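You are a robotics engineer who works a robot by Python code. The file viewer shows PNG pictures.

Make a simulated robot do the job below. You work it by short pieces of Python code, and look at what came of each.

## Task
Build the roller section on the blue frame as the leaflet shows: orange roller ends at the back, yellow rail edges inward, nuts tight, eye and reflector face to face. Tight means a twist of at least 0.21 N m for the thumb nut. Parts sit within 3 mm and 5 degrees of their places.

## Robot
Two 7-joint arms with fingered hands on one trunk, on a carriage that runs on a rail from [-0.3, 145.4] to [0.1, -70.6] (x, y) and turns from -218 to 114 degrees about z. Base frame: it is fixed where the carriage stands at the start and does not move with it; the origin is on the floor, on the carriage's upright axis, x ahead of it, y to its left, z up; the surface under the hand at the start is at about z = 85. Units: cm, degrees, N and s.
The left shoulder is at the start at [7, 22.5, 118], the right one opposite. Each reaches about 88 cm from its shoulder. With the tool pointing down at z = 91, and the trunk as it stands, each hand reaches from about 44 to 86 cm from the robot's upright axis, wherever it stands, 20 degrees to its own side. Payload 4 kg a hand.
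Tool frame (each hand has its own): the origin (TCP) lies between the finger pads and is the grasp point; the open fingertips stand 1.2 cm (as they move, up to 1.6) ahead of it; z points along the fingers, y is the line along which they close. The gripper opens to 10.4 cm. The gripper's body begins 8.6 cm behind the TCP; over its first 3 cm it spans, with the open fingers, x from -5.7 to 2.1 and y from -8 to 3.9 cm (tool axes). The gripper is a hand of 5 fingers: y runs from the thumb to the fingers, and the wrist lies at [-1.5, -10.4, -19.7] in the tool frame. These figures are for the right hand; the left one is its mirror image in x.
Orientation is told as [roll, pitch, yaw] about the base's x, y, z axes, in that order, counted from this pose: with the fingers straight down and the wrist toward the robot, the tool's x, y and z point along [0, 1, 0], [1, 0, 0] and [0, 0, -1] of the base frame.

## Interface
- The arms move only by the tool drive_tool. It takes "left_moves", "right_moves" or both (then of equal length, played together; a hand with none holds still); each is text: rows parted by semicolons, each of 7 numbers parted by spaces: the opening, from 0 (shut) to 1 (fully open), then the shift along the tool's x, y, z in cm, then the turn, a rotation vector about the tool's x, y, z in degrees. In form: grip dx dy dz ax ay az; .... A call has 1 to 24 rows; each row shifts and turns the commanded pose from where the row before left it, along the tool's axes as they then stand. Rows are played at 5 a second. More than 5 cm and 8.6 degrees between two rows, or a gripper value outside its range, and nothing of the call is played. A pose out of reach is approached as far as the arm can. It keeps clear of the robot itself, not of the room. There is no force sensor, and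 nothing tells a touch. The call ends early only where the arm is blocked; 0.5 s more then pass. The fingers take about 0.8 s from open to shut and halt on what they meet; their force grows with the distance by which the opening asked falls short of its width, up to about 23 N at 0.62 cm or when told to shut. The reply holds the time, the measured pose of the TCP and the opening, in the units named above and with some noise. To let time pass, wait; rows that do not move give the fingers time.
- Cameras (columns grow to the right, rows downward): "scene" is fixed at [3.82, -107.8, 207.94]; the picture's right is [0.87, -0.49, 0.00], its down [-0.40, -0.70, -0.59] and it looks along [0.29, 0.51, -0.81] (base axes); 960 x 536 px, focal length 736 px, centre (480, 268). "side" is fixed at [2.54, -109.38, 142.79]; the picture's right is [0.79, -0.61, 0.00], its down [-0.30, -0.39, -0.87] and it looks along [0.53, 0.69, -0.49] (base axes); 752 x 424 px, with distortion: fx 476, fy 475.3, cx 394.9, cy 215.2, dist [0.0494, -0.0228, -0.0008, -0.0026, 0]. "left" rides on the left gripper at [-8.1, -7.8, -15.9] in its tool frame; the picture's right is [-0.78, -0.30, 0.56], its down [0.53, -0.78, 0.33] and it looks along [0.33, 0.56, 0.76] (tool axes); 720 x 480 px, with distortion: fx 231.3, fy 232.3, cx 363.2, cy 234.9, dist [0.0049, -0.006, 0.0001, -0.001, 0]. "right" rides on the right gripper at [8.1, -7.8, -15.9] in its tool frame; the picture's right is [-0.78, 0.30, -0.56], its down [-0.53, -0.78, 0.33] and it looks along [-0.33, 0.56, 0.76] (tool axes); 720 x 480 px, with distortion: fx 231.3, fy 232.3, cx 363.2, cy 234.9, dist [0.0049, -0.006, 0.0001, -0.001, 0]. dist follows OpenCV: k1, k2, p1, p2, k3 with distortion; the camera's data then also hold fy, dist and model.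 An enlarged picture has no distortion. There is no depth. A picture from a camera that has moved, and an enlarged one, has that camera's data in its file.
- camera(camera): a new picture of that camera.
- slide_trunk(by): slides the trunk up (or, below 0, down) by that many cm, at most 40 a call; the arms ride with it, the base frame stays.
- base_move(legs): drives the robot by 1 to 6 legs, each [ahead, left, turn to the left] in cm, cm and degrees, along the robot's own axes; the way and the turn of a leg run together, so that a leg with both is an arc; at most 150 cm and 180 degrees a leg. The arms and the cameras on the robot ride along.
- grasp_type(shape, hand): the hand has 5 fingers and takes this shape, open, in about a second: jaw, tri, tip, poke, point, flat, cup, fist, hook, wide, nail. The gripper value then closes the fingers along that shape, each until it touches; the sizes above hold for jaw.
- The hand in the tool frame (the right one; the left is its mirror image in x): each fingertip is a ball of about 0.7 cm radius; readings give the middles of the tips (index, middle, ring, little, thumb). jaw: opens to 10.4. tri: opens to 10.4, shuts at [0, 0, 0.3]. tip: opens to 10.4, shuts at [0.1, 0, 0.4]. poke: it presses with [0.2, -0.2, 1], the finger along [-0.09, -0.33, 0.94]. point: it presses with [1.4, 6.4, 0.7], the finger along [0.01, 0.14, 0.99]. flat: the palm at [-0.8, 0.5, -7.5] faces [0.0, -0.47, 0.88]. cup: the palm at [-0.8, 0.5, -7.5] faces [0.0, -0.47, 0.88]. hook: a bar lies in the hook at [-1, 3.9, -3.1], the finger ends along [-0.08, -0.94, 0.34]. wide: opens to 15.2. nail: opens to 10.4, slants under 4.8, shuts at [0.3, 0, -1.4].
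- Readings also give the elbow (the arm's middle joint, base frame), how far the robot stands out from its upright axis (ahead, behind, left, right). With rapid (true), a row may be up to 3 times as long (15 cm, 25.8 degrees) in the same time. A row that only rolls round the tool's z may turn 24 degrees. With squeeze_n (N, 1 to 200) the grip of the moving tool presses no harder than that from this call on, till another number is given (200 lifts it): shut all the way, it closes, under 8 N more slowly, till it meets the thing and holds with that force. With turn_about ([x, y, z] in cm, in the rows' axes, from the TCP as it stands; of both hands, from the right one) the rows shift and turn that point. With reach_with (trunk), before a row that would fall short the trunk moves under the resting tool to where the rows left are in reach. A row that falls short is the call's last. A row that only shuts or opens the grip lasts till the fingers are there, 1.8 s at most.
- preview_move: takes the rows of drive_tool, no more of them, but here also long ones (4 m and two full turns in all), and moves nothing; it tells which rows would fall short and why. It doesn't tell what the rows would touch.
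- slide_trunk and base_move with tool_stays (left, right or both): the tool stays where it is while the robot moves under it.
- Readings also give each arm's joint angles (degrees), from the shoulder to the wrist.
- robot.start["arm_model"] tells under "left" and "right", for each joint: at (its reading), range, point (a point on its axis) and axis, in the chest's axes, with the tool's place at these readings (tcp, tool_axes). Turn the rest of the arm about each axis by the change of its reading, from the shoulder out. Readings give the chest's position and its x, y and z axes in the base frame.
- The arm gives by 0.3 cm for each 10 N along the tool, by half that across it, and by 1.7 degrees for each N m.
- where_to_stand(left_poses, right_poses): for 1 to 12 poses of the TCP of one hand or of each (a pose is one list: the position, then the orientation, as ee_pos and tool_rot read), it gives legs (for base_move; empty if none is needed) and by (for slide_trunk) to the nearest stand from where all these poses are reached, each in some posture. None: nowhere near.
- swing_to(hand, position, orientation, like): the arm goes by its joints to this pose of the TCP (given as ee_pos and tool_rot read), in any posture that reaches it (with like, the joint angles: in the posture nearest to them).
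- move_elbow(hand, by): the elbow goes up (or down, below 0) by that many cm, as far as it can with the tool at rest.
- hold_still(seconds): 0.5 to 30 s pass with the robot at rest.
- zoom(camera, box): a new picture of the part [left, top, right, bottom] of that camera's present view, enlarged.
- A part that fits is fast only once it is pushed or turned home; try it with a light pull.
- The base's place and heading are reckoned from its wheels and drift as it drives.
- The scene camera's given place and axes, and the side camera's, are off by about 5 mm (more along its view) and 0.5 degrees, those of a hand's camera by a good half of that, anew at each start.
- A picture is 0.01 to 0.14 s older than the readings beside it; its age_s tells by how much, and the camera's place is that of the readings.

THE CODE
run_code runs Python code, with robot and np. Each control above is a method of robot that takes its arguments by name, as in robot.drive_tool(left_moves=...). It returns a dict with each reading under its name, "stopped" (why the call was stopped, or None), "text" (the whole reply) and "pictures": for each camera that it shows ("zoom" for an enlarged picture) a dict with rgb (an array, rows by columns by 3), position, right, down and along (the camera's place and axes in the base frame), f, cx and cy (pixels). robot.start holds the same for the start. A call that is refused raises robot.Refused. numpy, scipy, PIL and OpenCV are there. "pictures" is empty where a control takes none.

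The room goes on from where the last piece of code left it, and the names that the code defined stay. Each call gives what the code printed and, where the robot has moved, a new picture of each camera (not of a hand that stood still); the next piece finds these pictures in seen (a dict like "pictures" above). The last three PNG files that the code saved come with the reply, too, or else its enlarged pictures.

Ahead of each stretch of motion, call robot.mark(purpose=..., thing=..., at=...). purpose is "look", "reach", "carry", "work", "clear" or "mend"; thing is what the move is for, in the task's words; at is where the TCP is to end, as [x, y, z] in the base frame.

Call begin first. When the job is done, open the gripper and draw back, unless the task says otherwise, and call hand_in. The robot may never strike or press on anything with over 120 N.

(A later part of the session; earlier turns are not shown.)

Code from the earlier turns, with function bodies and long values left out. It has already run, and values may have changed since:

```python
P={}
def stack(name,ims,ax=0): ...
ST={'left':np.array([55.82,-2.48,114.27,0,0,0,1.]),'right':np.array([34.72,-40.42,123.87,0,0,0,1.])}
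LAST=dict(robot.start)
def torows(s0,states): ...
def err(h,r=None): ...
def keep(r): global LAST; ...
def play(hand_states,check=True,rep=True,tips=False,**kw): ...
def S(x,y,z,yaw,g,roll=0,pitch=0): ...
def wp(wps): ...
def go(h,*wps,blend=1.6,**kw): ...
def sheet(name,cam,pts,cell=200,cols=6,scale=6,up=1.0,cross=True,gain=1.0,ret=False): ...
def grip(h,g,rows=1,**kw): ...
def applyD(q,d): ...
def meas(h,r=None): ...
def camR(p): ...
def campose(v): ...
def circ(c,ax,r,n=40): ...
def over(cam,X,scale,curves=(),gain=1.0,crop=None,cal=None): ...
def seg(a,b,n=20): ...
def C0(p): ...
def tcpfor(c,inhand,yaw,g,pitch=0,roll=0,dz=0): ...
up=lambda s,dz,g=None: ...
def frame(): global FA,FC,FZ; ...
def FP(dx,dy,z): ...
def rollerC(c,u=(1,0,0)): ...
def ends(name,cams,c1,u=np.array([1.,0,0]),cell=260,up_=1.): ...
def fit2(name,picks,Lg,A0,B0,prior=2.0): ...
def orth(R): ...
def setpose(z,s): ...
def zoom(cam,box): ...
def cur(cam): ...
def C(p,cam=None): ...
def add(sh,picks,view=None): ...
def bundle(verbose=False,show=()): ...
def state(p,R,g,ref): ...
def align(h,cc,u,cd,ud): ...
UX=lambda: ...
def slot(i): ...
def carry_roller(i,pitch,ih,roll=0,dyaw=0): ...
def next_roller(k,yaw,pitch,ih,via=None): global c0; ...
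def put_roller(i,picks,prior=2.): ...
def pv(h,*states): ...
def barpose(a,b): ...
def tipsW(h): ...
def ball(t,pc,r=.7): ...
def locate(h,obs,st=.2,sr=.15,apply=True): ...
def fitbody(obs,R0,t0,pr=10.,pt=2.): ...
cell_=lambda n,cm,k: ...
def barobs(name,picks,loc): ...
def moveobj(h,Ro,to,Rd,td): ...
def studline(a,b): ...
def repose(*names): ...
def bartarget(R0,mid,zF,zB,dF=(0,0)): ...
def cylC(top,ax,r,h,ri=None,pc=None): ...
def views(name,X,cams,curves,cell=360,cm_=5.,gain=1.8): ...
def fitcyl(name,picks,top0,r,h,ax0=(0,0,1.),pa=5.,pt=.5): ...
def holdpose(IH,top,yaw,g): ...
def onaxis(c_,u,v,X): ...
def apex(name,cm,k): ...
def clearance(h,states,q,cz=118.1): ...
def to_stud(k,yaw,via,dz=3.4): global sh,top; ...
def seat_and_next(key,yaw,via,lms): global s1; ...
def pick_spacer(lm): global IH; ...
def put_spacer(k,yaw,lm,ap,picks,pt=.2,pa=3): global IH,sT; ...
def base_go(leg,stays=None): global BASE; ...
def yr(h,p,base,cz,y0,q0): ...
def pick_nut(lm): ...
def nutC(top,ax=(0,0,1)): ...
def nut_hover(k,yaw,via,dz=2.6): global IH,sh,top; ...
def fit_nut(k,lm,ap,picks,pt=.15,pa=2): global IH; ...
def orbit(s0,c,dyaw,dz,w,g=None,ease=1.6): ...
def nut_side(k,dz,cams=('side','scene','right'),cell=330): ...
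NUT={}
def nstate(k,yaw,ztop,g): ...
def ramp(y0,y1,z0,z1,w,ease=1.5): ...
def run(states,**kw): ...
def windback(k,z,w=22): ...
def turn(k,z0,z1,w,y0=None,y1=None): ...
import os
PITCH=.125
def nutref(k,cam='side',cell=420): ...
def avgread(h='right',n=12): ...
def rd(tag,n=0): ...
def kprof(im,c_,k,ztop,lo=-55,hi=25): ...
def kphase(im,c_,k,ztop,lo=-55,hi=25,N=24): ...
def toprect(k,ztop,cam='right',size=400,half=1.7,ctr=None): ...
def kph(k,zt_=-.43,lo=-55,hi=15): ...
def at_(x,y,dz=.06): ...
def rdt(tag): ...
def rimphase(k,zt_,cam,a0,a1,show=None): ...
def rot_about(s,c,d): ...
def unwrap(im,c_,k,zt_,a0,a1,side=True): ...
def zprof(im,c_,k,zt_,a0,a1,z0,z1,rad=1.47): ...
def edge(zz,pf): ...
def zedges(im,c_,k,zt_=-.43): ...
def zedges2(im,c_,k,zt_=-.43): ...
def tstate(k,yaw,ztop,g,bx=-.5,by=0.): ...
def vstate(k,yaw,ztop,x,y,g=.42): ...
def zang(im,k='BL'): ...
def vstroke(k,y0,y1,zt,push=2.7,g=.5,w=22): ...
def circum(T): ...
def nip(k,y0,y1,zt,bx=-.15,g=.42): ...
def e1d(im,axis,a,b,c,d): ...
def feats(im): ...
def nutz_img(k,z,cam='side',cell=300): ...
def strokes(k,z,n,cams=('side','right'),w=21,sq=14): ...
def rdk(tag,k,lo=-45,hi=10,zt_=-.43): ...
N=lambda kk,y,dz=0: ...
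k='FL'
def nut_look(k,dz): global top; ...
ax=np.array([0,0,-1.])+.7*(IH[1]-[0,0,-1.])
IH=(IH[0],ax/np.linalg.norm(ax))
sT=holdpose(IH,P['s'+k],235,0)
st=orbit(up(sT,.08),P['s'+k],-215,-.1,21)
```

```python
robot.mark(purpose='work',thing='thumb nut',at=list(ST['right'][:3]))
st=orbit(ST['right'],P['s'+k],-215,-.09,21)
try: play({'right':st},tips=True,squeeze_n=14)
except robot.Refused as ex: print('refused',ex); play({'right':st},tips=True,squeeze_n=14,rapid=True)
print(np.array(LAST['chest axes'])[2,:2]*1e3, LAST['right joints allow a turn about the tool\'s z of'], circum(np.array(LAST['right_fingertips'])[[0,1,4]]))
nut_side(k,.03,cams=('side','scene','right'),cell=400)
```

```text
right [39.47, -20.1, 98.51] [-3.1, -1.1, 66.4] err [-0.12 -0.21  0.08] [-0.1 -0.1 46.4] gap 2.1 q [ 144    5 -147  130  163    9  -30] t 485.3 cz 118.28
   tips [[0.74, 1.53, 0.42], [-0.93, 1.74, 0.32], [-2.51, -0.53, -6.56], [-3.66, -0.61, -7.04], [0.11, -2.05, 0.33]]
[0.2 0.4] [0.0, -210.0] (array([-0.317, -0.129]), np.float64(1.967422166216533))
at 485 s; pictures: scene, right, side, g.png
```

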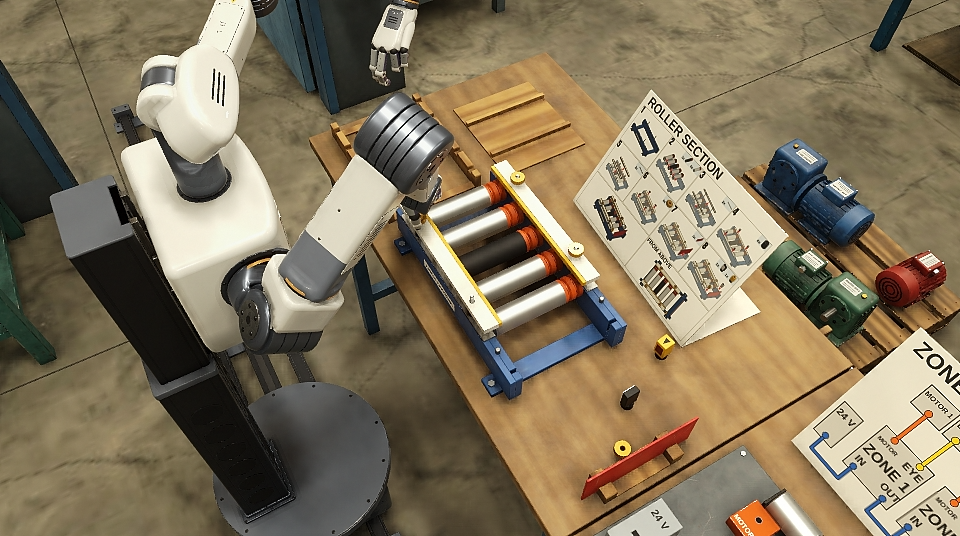

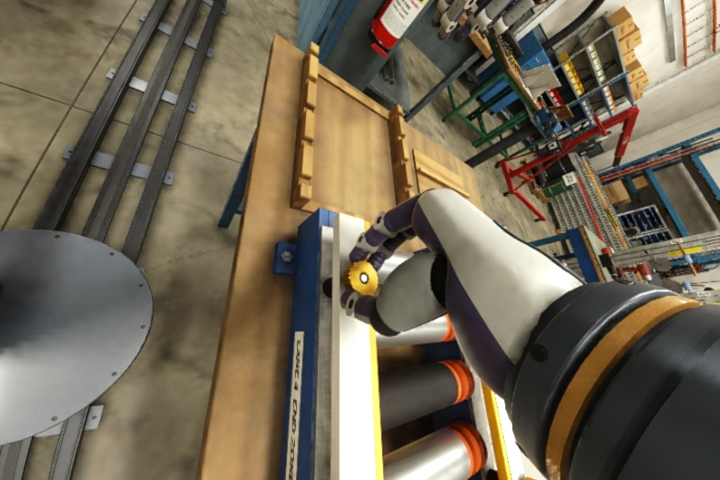

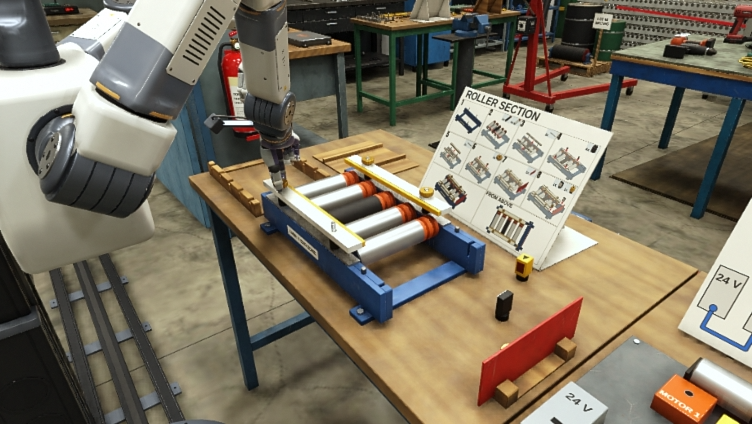

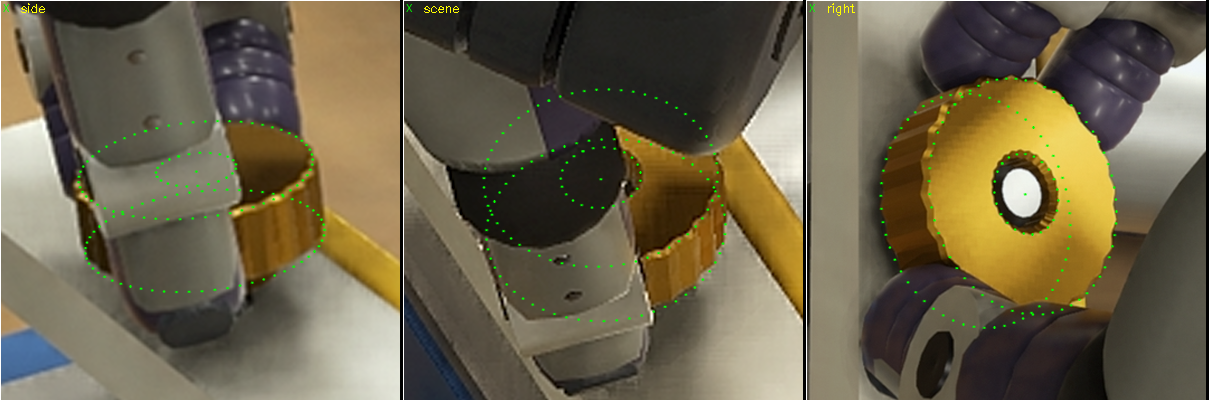

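```python
print(LAST['text'][:1800]); print(ST['right'])
print(robot.preview_move(right_moves='0 0 0 0 0 0 0')['text'])
p,R=meas('right'); print((p+np.array(LAST['right_fingertips'])@R.T).round(2))
```

```text
time: 485.3
left_ee_pos: [50.03, 13.12, 106.98]
left_tool_rot: [0.2, -0.2, -142.8]
left_finger_gap: 4.92
left_shape: tri
left_fingertips: [[-0.84, 3.24, 0.36], [0.84, 3.18, 0.41], [2.48, -0.61, -5.57], [3.6, -0.82, -6.09], [0.03, -3.32, 0.3]]
left_joint angles: [114.0, 50.7, -115.2, 72.4, -42.1, 109.1, 60.4]
left_elbow: [28.42, 26.27, 126.74]
right_ee_pos: [39.47, -20.1, 98.51]
right_tool_rot: [-3.1, -1.1, 66.4]
right_finger_gap: 2.1
right_shape: tri
right_fingertips: [[0.74, 1.53, 0.42], [-0.93, 1.74, 0.32], [-2.51, -0.53, -6.56], [-3.66, -0.61, -7.04], [0.11, -2.05, 0.33]]
right_joint angles: [144.5, 5.4, -146.9, 129.9, 163.2, 8.7, -30.4]
right_elbow: [28.11, -46.27, 145.0]
right hand out of reach, approached as far as the arm can: row 10 (row 10: joint 3, 5 at its end (1 is at the shoulder); short by 0.1 cm and 21.0 degrees)
right joints allow a turn about the tool's z of: [0.0, -210.0]
trunk travel left (down, up): [-67.7, 26.3]
robot x, y, heading: [-0.44, -21.56, 0.2]
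stands out: [65.2, 22.8, 188.8, 71.2]
chest position: [-0.06, -21.48, 118.28]
chest axes: [[1.0, 0.002, -0.0002], [-0.002, 1.0, -0.0004], [0.0002, 0.0004, 1.0]]
[ 39.594 -19.886  98.431  -2.987  -1.115  20.029   0.   ]
every row is in reach
right fingertips at the last pose, as now bent (base frame): [[39.2, -18.2, 98.1], [40.8, -18.7, 98.2], [41.0, -21.4, 105.1], [42.1, -22.0, 105.7], [38.4, -21.8, 98.2]]
[[ 39.43 -18.4   98.08]
 [ 41.04 -18.88  98.27]
 [ 41.18 -21.56 105.18]
 [ 42.17 -22.1  105.72]
 [ 38.57 -21.94  98.14]]
at 485 s; pictures: scene, side
```

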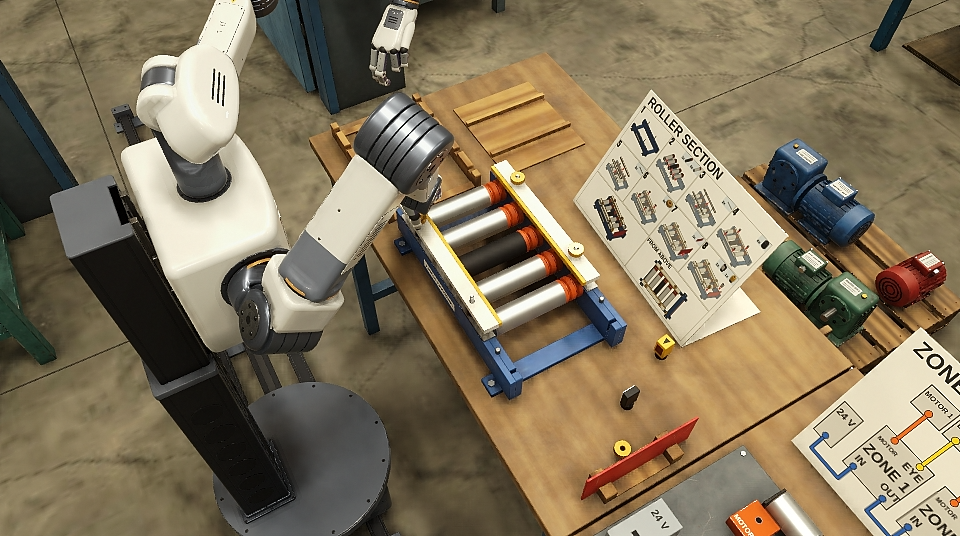

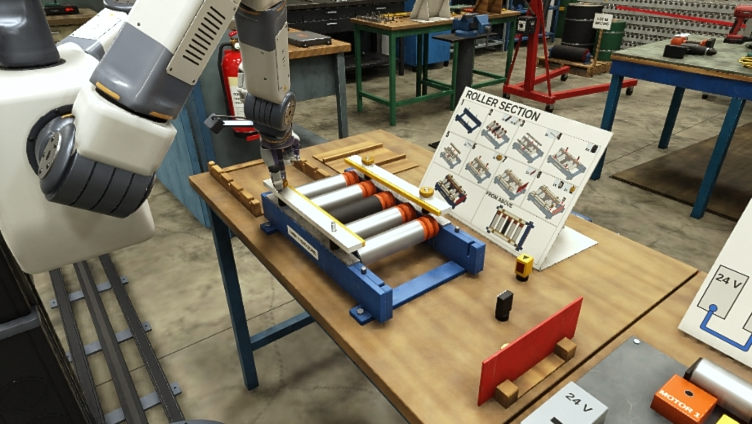

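```python
sh_=holdpose(IH,P['s'+k]+[0,0,.06],66.4,0); print(sh_)
sh_[3:5]=[-3.05,-1.1]; ST['right']=sh_.copy(); ST['right'][:2]+=[-.04,-.06]; print(err('right'))
_play=play
def play(hs,**kw):
    r=_play(hs,**kw)
    if 'out of reach' in r['text']:
        print([l for l in r['text'].split('\n') if 'out of reach' in l]); raise RuntimeError('short')
    return r
z=.06
def pvs(states): return robot.preview_move(right_moves='; '.join(torows(ST['right'],states)))['text'].split('\n')[0][:200]
for hi,lo in [(235,70),(235,20),(215,20),(200,10),(200,0),(185,0),(185,-20)]:
    NUT[k].update(hi=hi,lo=lo); a=windback(k,z,23.5); b=turn(k,z,z-.07,21)[1:]
    print(hi,lo,len(a),len(b),pvs((a[1:]+b)[:24]))
```

```text
[ 39.36  -19.999  98.501  -2.987  -1.115  66.429   0.   ]
(array([ 0.15 , -0.041,  0.009]), array([-0.02 , -0.046, -0.03 ]))
235 70 10 10 every row is in reach
235 20 10 12 every row is in reach
215 20 9 11 every row is in reach
200 10 9 11 every row is in reach
200 0 9 12 every row is in reach
185 0 8 11 every row is in reach
185 -20 8 12 every row is in reach
at 485 s; pictures: scene, side
```

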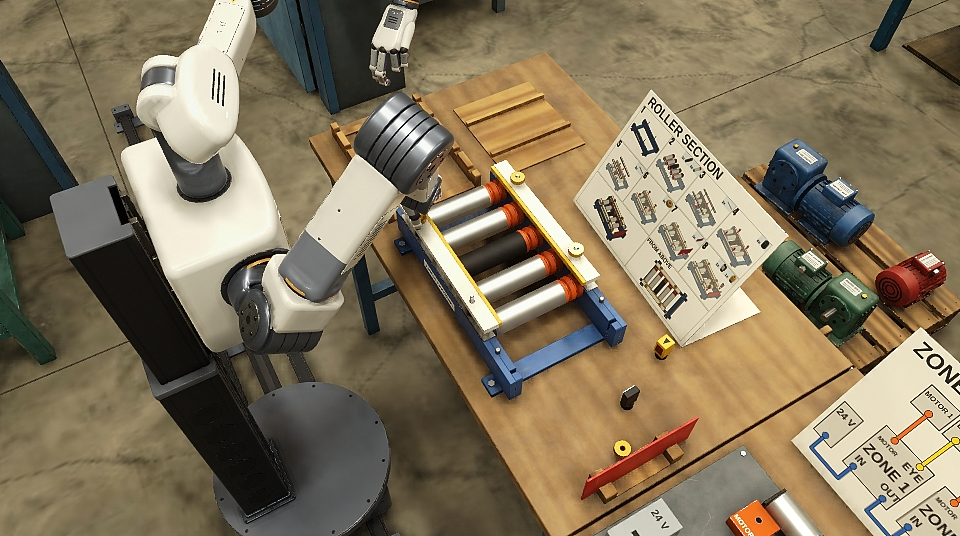

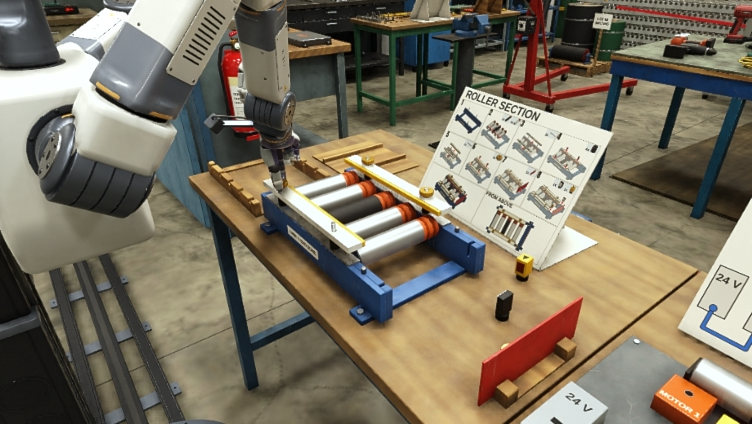

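```python
NUT[k].update(hi=215,lo=15)
a=windback(k,z+.02,23.5); b=turn(k,z+.02,z+.02-.07,21)
run(a+b[:1],squeeze_n=14,tips=True); print(LAST['right_elbow'],circum(np.array(LAST['right_fingertips'])[[0,1,4]]),np.array(LAST['chest axes'])[2,:2]*1e3,LAST['right joints allow a turn about the tool\'s z of'])
print(pvs(b[1:]))
```

```text
right [39.63, -20.2, 98.57] [-0.4, -0.1, -145.4] err [-0.09  0.12 -0.01] [ 0.3  0.3 -0.4] gap 2.0 q [ 102    3 -105   86  130 -103 -134] t 489.7 cz 118.38
   tips [[1.02, 1.64, 0.54], [-0.91, 1.75, 0.38], [-2.45, -0.7, -6.12], [-3.55, -0.69, -6.72], [-0.05, -2.1, 0.22]]
[40.49, -43.86, 125.23] (array([-0.046, -0.078]), np.float64(2.0219368753029308)) [-0.2 -0.2] [140.0, -50.0]
every row is in reach
at 490 s; pictures: scene, right, side
```

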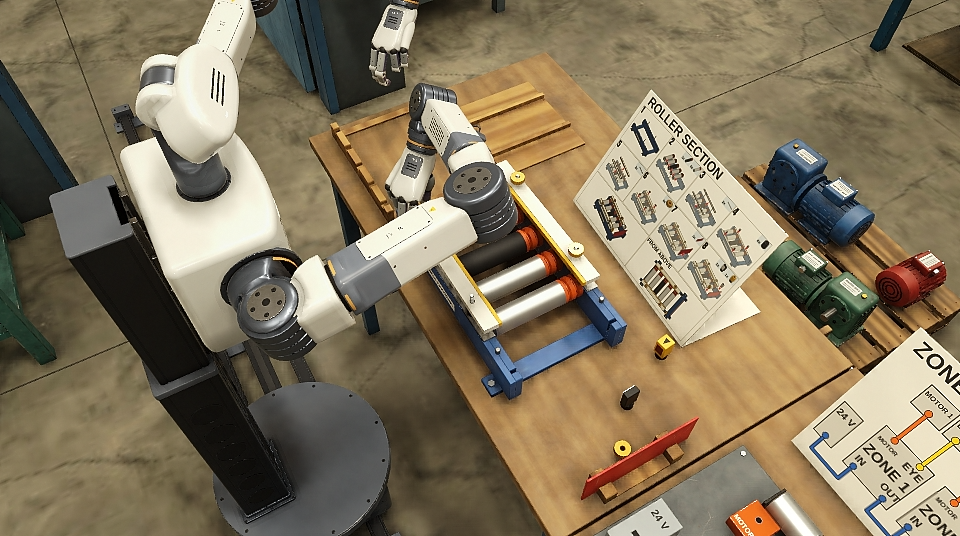

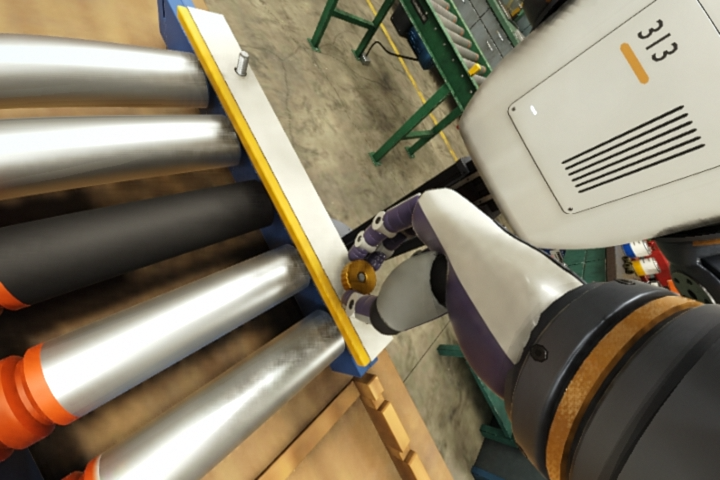

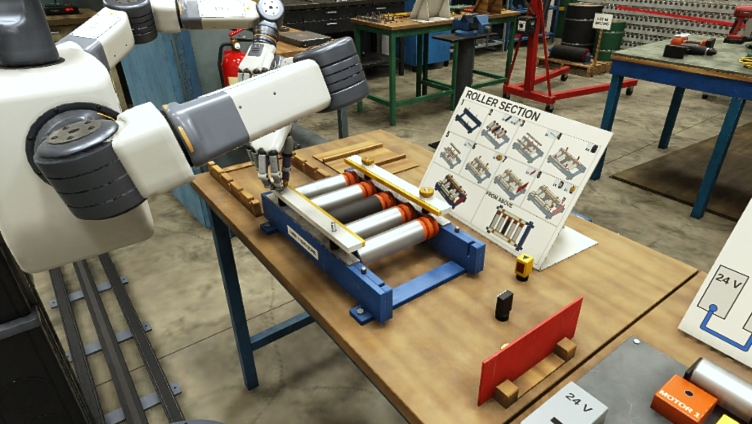

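```python
keep(robot.move_elbow(hand='right',by=-7)); print(LAST['stopped'],LAST['right_elbow'],LAST['right_joint angles'],LAST['right joints allow a turn about the tool\'s z of'],err('right'))
```

```text
Traceback (most recent call last):
  File "code164", line 2, in <module>
    keep(robot.move_elbow(hand='right',by=-7)); print(LAST['stopped'],LAST['right_elbow'],LAST['right_joint angles'],LAST['right joints allow a turn about the tool\'s z of'],err('right'))
                                                                                                                     ~~~~^^^^^^^^^^^^^^^^^^^^^^^^^^^^^^^^^^^^^^^^^^^^^^^^^^^^
KeyError: "right joints allow a turn about the tool's z of"
at 491 s; pictures: scene, side
```

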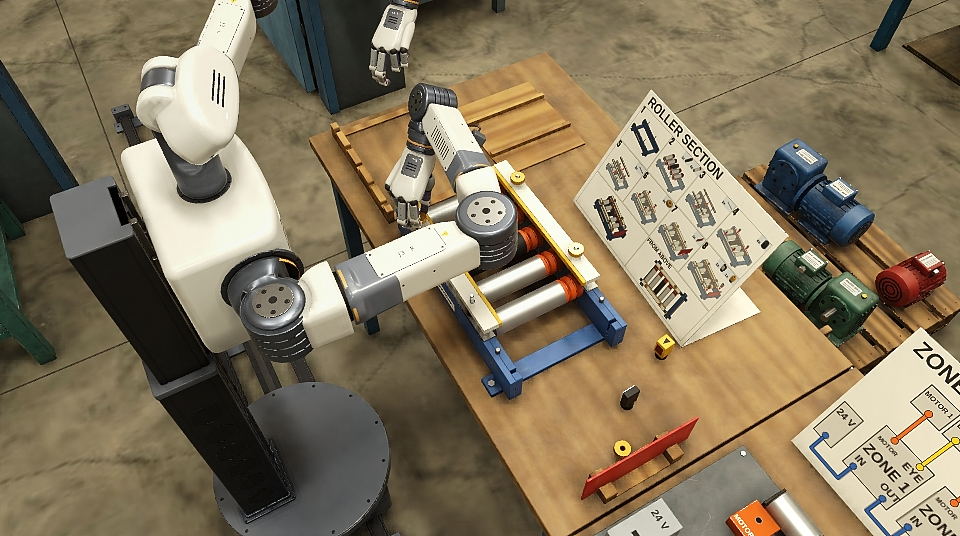

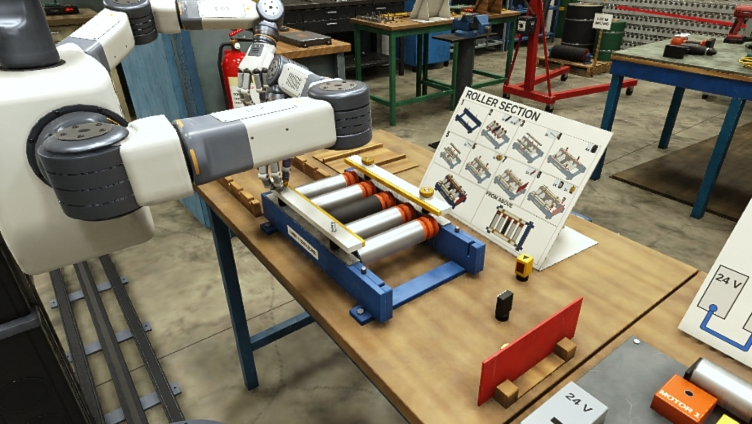

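```python
print(LAST['right_elbow'],LAST['right_joint angles'],err('right'))
AL="right joints allow a turn about the tool's z of"
b=turn(k,z+.02,z+.02-.07,21)[1:]; print([round(s[5]) for s in b])
robot.mark(purpose='work',thing='thumb nut',at=list(b[-1][:3]))
run(b[:7],squeeze_n=14,tips=True); print(LAST['right_elbow'],LAST[AL])
if LAST[AL][0]>=ST['right'][5]-15+10:
    run(b[7:],squeeze_n=14,tips=True); print(LAST['right_elbow'],LAST[AL],circum(np.array(LAST['right_fingertips'])[[0,1,4]]),np.array(LAST['chest axes'])[2,:2]*1e3); z-=.07
nut_side(k,z,cams=('side','scene','right'),cell=400)
```

```text
[41.11, -44.6, 119.22] [91.7, 4.4, -91.9, 86.5, 120.8, -112.4, -127.2] (array([-0.07 ,  0.151, -0.028]), array([ 0.189,  0.253, -0.4  ]))
[208, 191, 172, 153, 134, 115, 96, 77, 58, 39, 22, 15]
right [39.45, -20.16, 98.51] [0.5, -0.4, 95.7] err [-0.01  0.1  -0.03] [ 0.3  0.5 -0.3] gap 2.05 q [ 101   34 -102  118  107  -45  -20] t 492.6 cz 118.09
   tips [[0.94, 1.6, 0.41], [-0.71, 1.82, 0.34], [-2.49, -0.44, -6.5], [-3.72, -0.57, -7.02], [-0.08, -1.98, 0.38]]
[36.02, -61.57, 123.39] [160.0, -170.0]
right [39.67, -20.03, 98.67] [0.3, -0.1, 15.1] err [0.13 0.05 0.16] [ 0.3 -0.   0.1] gap 2.19 q [ 103   21 -101  133   57  -82  102] t 494.2 cz 118.28
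   tips [[0.84, 1.62, 0.39], [-0.86, 1.69, 0.38], [-2.49, -0.44, -6.5], [-3.72, -0.57, -7.02], [0.05, -1.97, 0.27]]
[38.77, -54.35, 124.88] [80.0, -250.0] (array([-0.081, -0.059]), np.float64(1.91511681794525)) [0.1 0. ]
at 494 s; pictures: scene, right, side, g.png
```

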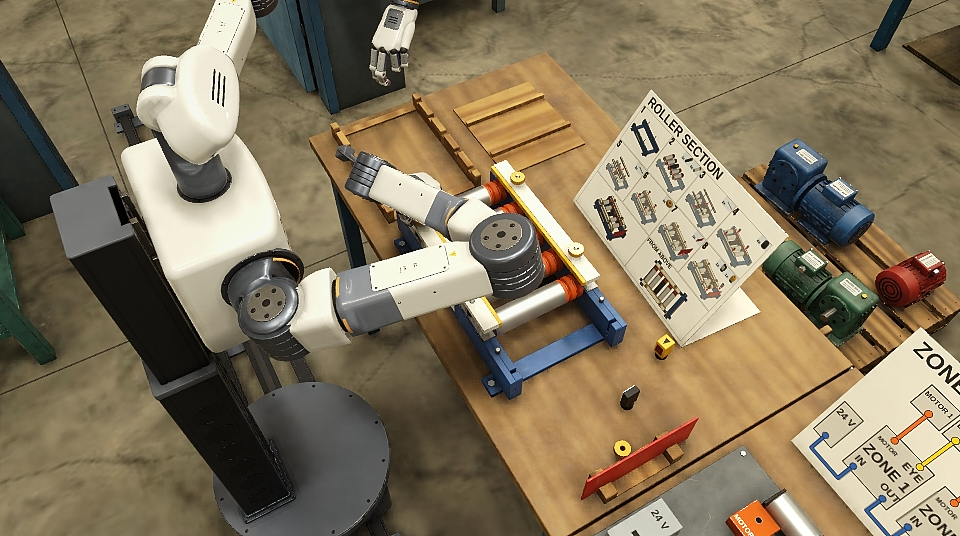

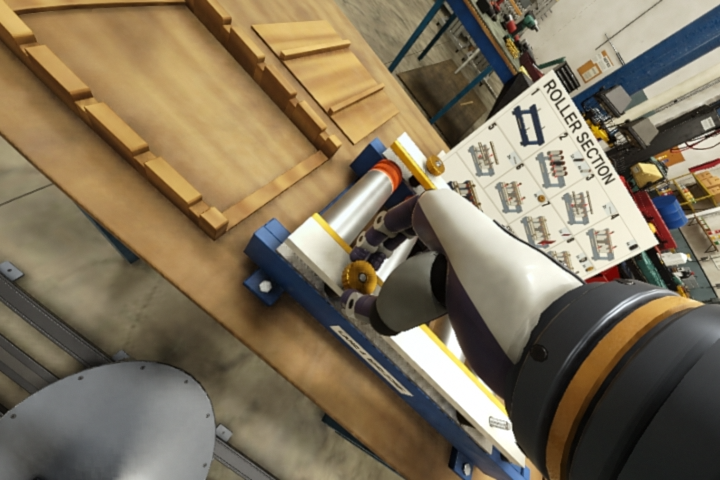

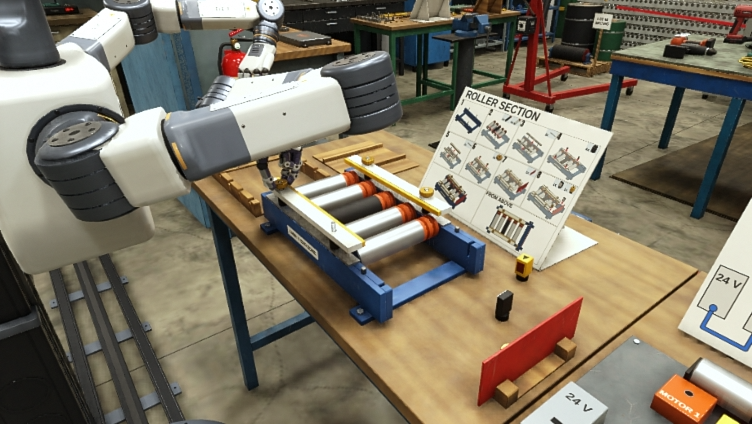

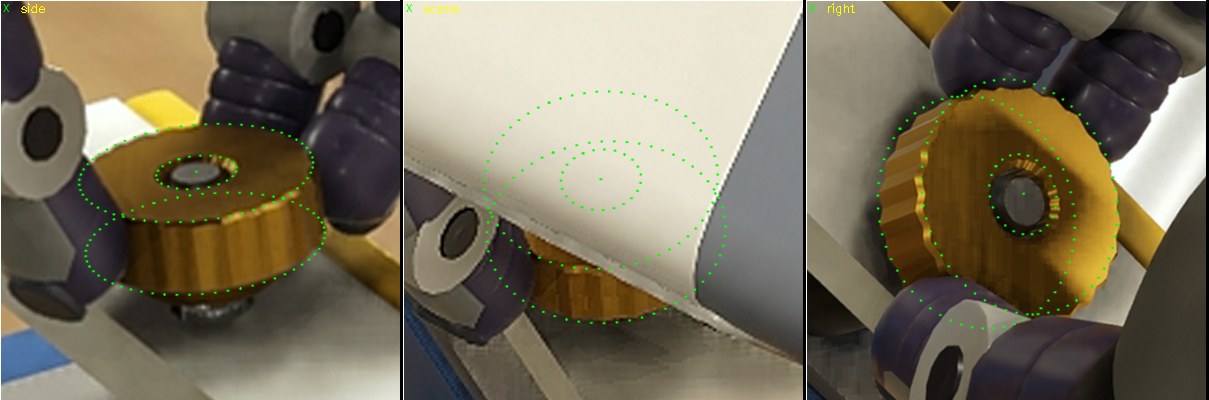

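```python
def strokes(k,z,n,cams=('side','right'),w=21,sq=14):
    ims=[]; nn=NUT[k]; dz=PITCH*(nn['hi']-nn['lo'])/360
    for j in range(n):
        a=windback(k,z+.02,23.5); b=turn(k,z+.02,z+.02-dz,w)
        run(a+b[:1],rep=False,squeeze_n=sq); e0=err('right')[0]; T0=np.array(LAST['right_fingertips'])[[0,1,4]]; print('  hi: err',e0.round(2),'circ',circum(T0)[0].round(2),round(circum(T0)[1],2),'tilt',np.array(LAST['chest axes'])[2,:2]*1e3,'allow',LAST[AL],LAST['right_elbow'])
        if LAST[AL][0]<nn['hi']-nn['lo']: print('turn too short'); break
        run(b[1:],rep=False,squeeze_n=sq)
        z-=dz; e1,e2=err('right'); T=np.array(LAST['right_fingertips'])[[0,1,4]]
        print('z %.2f'%z,'err',e1.round(2),'tips',T.round(2).tolist(),'circ',circum(T)[0].round(2),round(circum(T)[1],2),'tilt',np.array(LAST['chest axes'])[2,:2]*1e3,'t',LAST['time'],LAST[AL])
        ims.append(np.vstack([nutz_img(k,z,c,cell=260) for c in cams]))
        if abs(T[2,0])>.6 or circum(T)[1]>2.3: print('thumb off'); break
    if ims: stack('o1',ims,1); os.remove('g.png')
    return z
z=-.02
s=ST['right'].copy(); NUT[k].update(hi=200,lo=-40,ohi=[.02,-.05,0],olo=[-.05,-.03,0])
z=strokes(k,z,2)
```

```text
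hi: err [-0.04  0.26 -0.08] circ [-0.    0.03] 2.03 tilt [0.1 0. ] allow [270.0, -70.0] [40.96, -46.17, 119.55]
z -0.10 err [-0.01 -0.07  0.04] tips [[0.84, 1.74, 0.38], [-0.85, 1.81, 0.4], [0.07, -1.85, 0.28]] circ [-0.08  0.06] 1.91 tilt [ 0.2 -0.2] t 502.8 [30.0, -110.0]
  hi: err [ 0.03  0.16 -0.08] circ [-0.08  0.01] 1.96 tilt [-0.1 -0.2] allow [120.0, -70.0] [40.81, -46.26, 120.7]
turn too short
at 508 s; pictures: scene, right, side, o1.png
```

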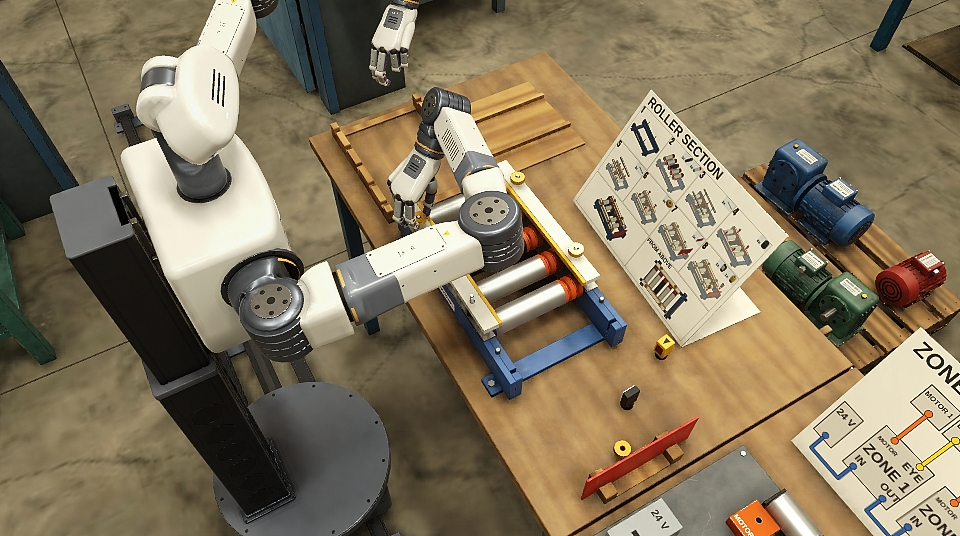

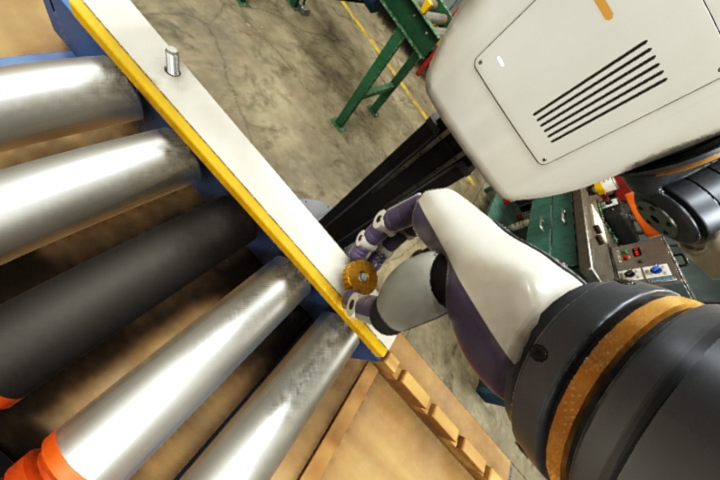

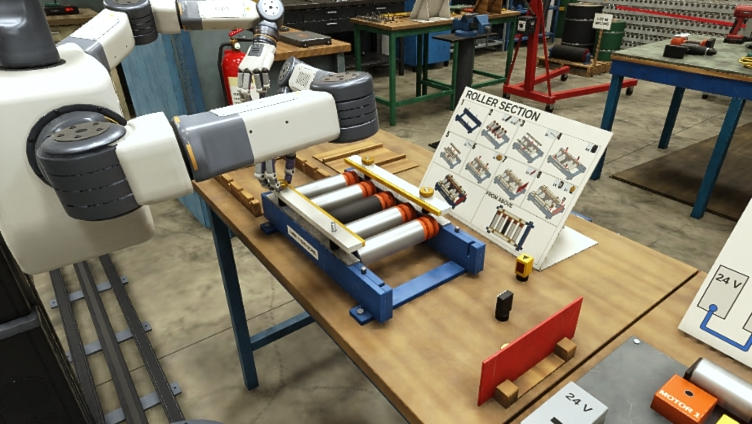

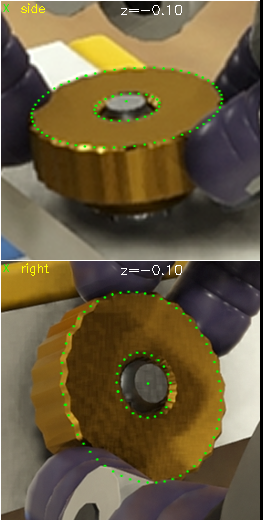

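```python
keep(robot.move_elbow(hand='right',by=-4)); print(LAST['right_elbow'],LAST['right_joint angles'])
dz=PITCH*240/360
run(turn(k,z+.02,z+.02-dz,21)[1:],squeeze_n=14,tips=True); z-=dz; print(z,LAST['right_elbow'],LAST[AL])
NUT[k].update(hi=185,ohi=[0,-.08,0])
z=strokes(k,z,2)
```

```text
[41.17, -46.26, 117.37] [89.0, 7.5, -88.6, 86.6, 122.3, -109.0, -114.6]
right [39.77, -20.03, 98.3] [0.2, 0.1, -40.1] err [ 0.14  0.08 -0.03] [ 0.2 -0.1 -0.1] gap 2.14 q [ 109    2 -105  117   84 -102  152] t 512.4 cz 118.21
   tips [[0.92, 1.53, 0.34], [-0.85, 1.81, 0.4], [-2.46, -0.45, -6.63], [-3.72, -0.51, -7.06], [0.01, -1.96, 0.36]]
-0.18666666666666665 [39.31, -43.64, 128.87] [30.0, -110.0]
  hi: err [-0.04 -0.01 -0.17] circ [-0.26 -0.2 ] 2.09 tilt [-0.1 -0.1] allow [250.0, -80.0] [40.65, -48.48, 119.83]
z -0.26 err [ 0.2   0.07 -0.03] tips [[0.92, 1.53, 0.34], [-0.79, 1.76, 0.43], [0.03, -1.96, 0.35]] circ [-0.16 -0.05] 1.92 tilt [0.4 0.3] t 520.9 [30.0, -110.0]
  hi: err [ 0.03  0.06 -0.19] circ [-0.16 -0.13] 1.99 tilt [-0.1 -0.1] allow [270.0, -80.0] [41.0, -48.78, 119.08]
z -0.34 err [ 0.11  0.07 -0.15] tips [[0.92, 1.53, 0.34], [-0.9, 1.71, 0.43], [0.15, -2.03, 0.17]] circ [-0.16 -0.1 ] 1.96 tilt [0.7 0.1] t 529.9 [50.0, -110.0]
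at 530 s; pictures: scene, right, side, o1.png
```

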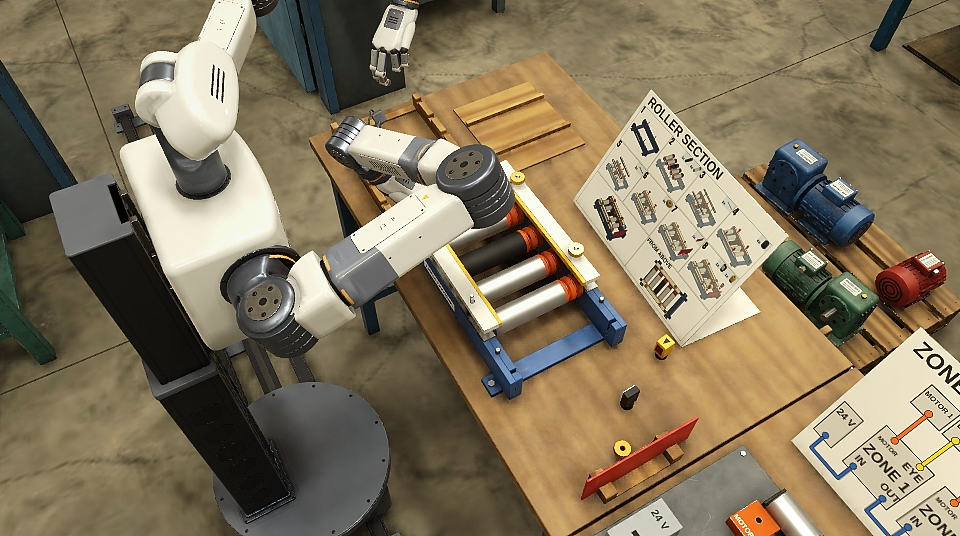

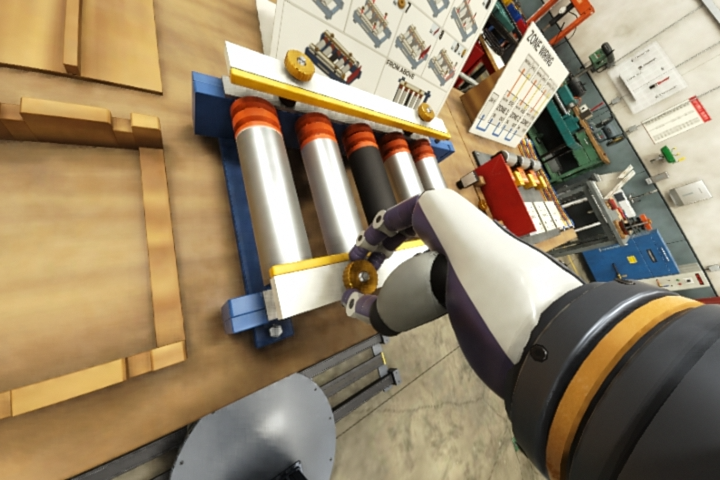

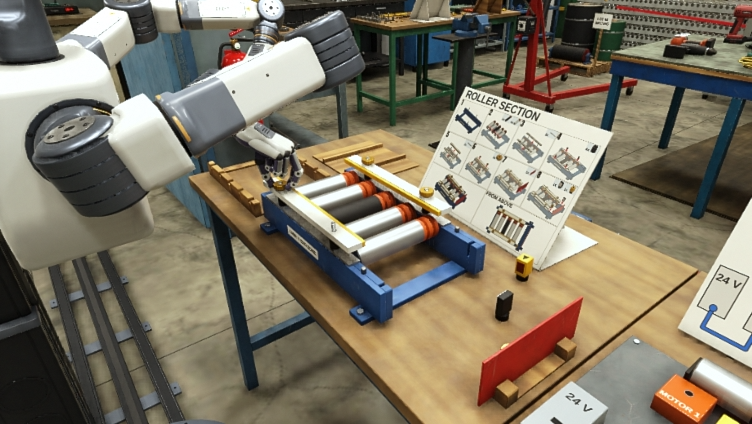

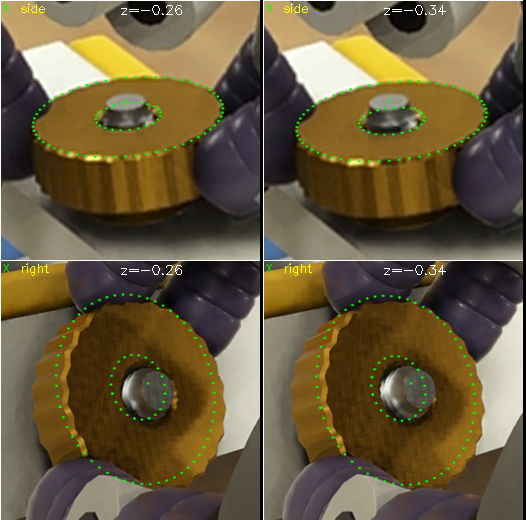

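```python
imA=rdk('before',k,lo=-45,hi=5,zt_=z)
z2=strokes(k,z+.08,1)
imB=rdk('after',k,lo=-45,hi=5)
stack('o1',[imA,imB],1); nut_side(k,-.43,cams=('side','right'),cell=400)
```

```text
before yaw -40 disp [0.12 0.04 0.15] tips [[0.92, 1.53, 0.34], [-0.9, 1.71, 0.43], [0.15, -2.03, 0.17]] circ [-0.16 -0.1 ] 1.96 tilt [0.7 0.1] phase 3.47
  hi: err [-0.13  0.07 -0.11] circ [-0.36 -0.13] 2.09 tilt [ 0.  -0.1] allow [250.0, -80.0] [40.64, -48.72, 119.77]
z -0.34 err [ 0.25  0.53 -0.14] tips [[0.88, 1.12, 0.24], [-0.89, 1.97, 0.37], [0.2, -1.76, 0.22]] circ [-0.75 -0.01] 1.99 tilt [1.7 1. ] t 538.5 [50.0, -110.0]
after yaw -40 disp [ 0.57 -0.15  0.14] tips [[0.88, 1.12, 0.24], [-0.89, 1.97, 0.37], [0.2, -1.76, 0.22]] circ [-0.75 -0.01] 1.99 tilt [1.7 1. ] phase 2.07
at 538 s; pictures: scene, right, side, o1.png, g.png
```

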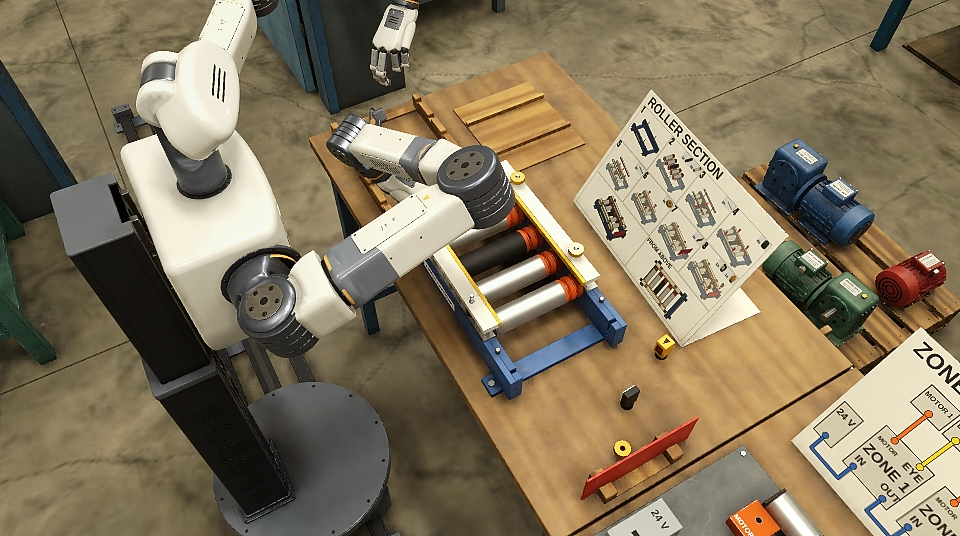

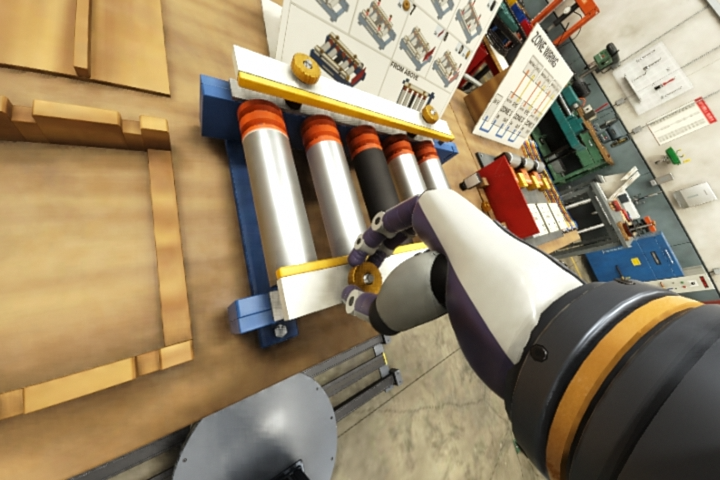

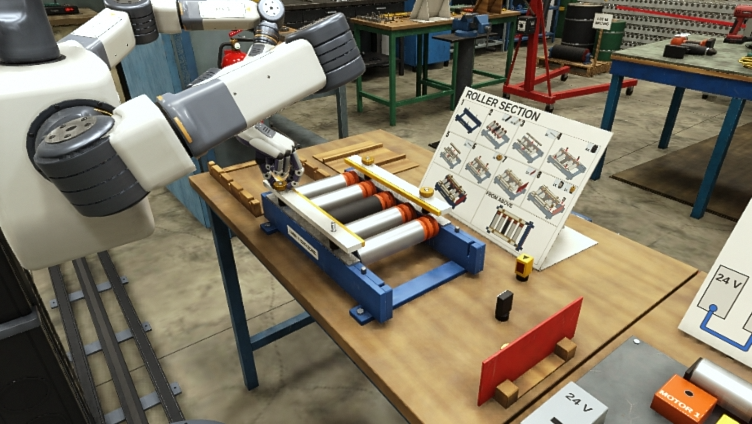

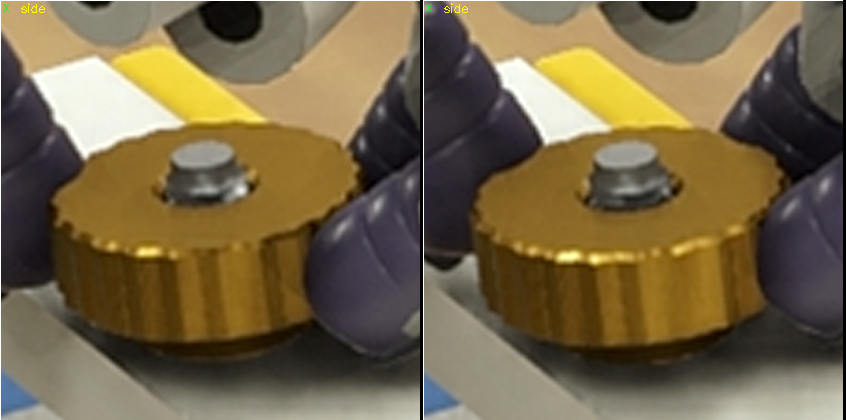

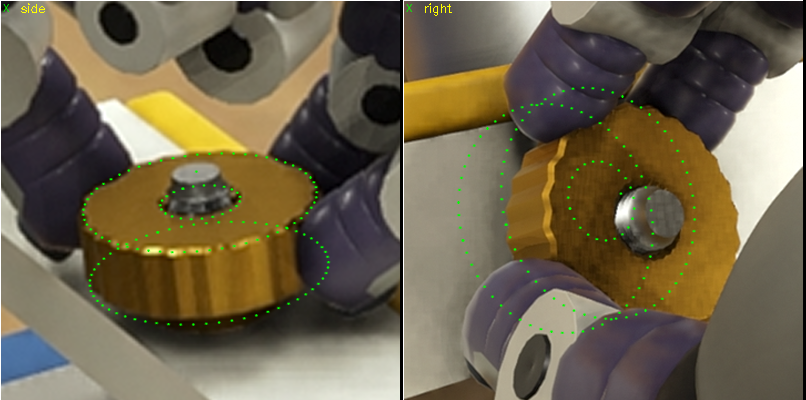

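```python
zt=-.36
robot.mark(purpose='work',thing='thumb nut',at=list(tstate(k,-40,zt,0,-.1)[:3]))
s=ST['right'].copy(); s[6]=.42
run([s]+[tstate(k,y,zt,.42,-.1) for y,_ in ramp(-40,-7,0,0,20)],rep=False); ims=[rdk('open',k,hi=5)]
run([tstate(k,-7,zt,0,-.1)]+[tstate(k,y,zt,0,-.1) for y,_ in ramp(-7,-40,0,0,6)],rep=False,squeeze_n=200); ims.append(rdk('loaded',k,hi=5))
stack('o1',ims,1)
```

```text
open yaw -7 disp [ 0.19 -0.04  0.16] tips [[0.89, 2.87, 0.34], [-0.78, 2.93, 0.39], [0.06, -3.04, 0.23]] circ [-0.05 -0.01] 3.03 tilt [0.1 0. ] phase 2.91
loaded yaw -40 disp [ 0.1  -0.18  0.23] tips [[0.87, 1.82, 0.33], [-0.96, 1.94, 0.35], [-0.43, -1.71, 0.23]] circ [-0.16  0.19] 1.92 tilt [0.2 0.2] phase -2.69
at 544 s; pictures: scene, right, side, o1.png
```

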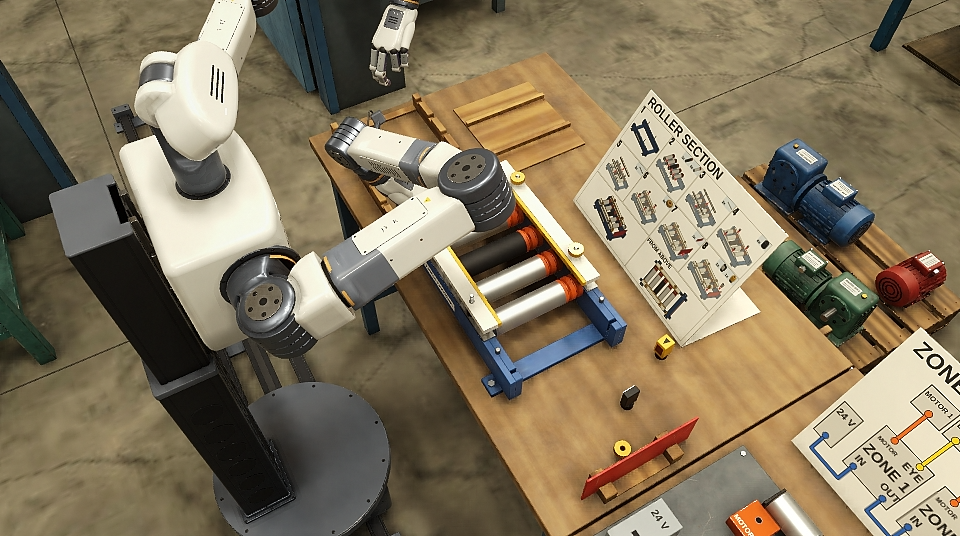

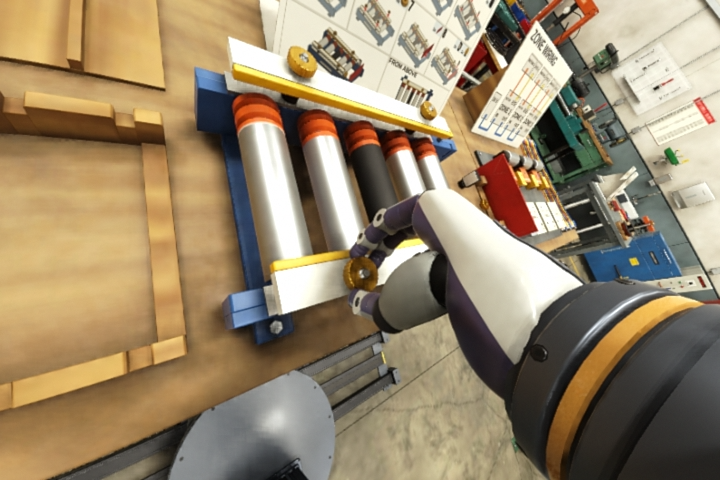

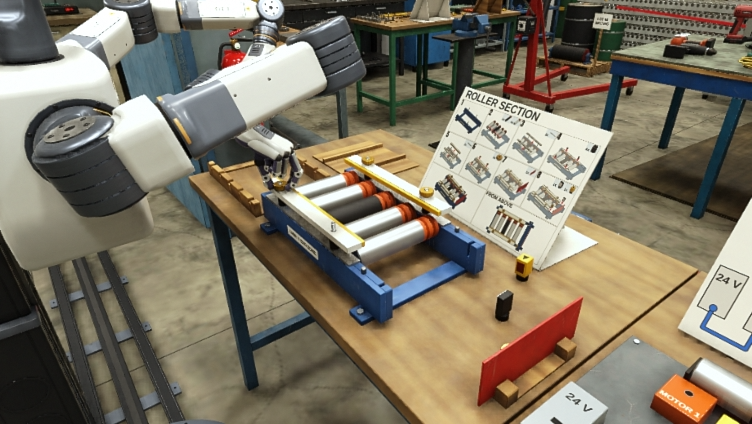

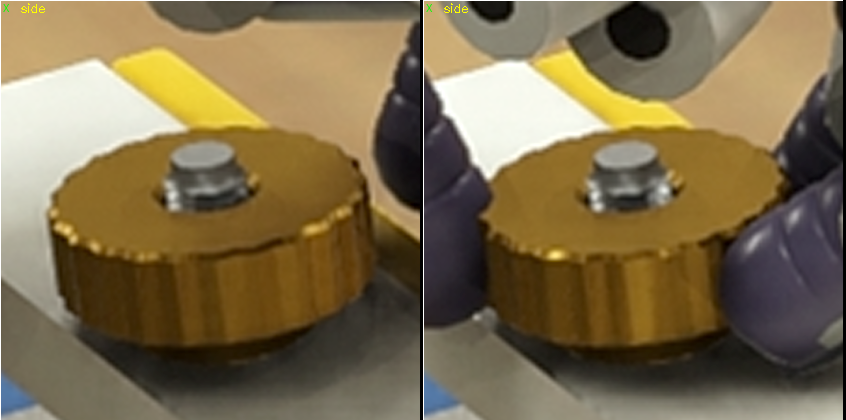

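```python
run([tstate(k,y,zt,0,-.1) for y,_ in ramp(-40,-50,0,0,6)],rep=False,squeeze_n=200); ims.append(rdk('loaded',k,hi=-5))
stack('o1',ims,1)
```

```text
loaded yaw -50 disp [0.44 0.57 0.27] tips [[0.77, 1.08, 0.29], [-0.93, 1.35, 0.24], [1.53, 0.68, -0.59]] circ [-0.69 -2.61] 3.97 tilt [ 2.7 -0.5] phase -7.04
at 545 s; pictures: scene, right, side, o1.png
```

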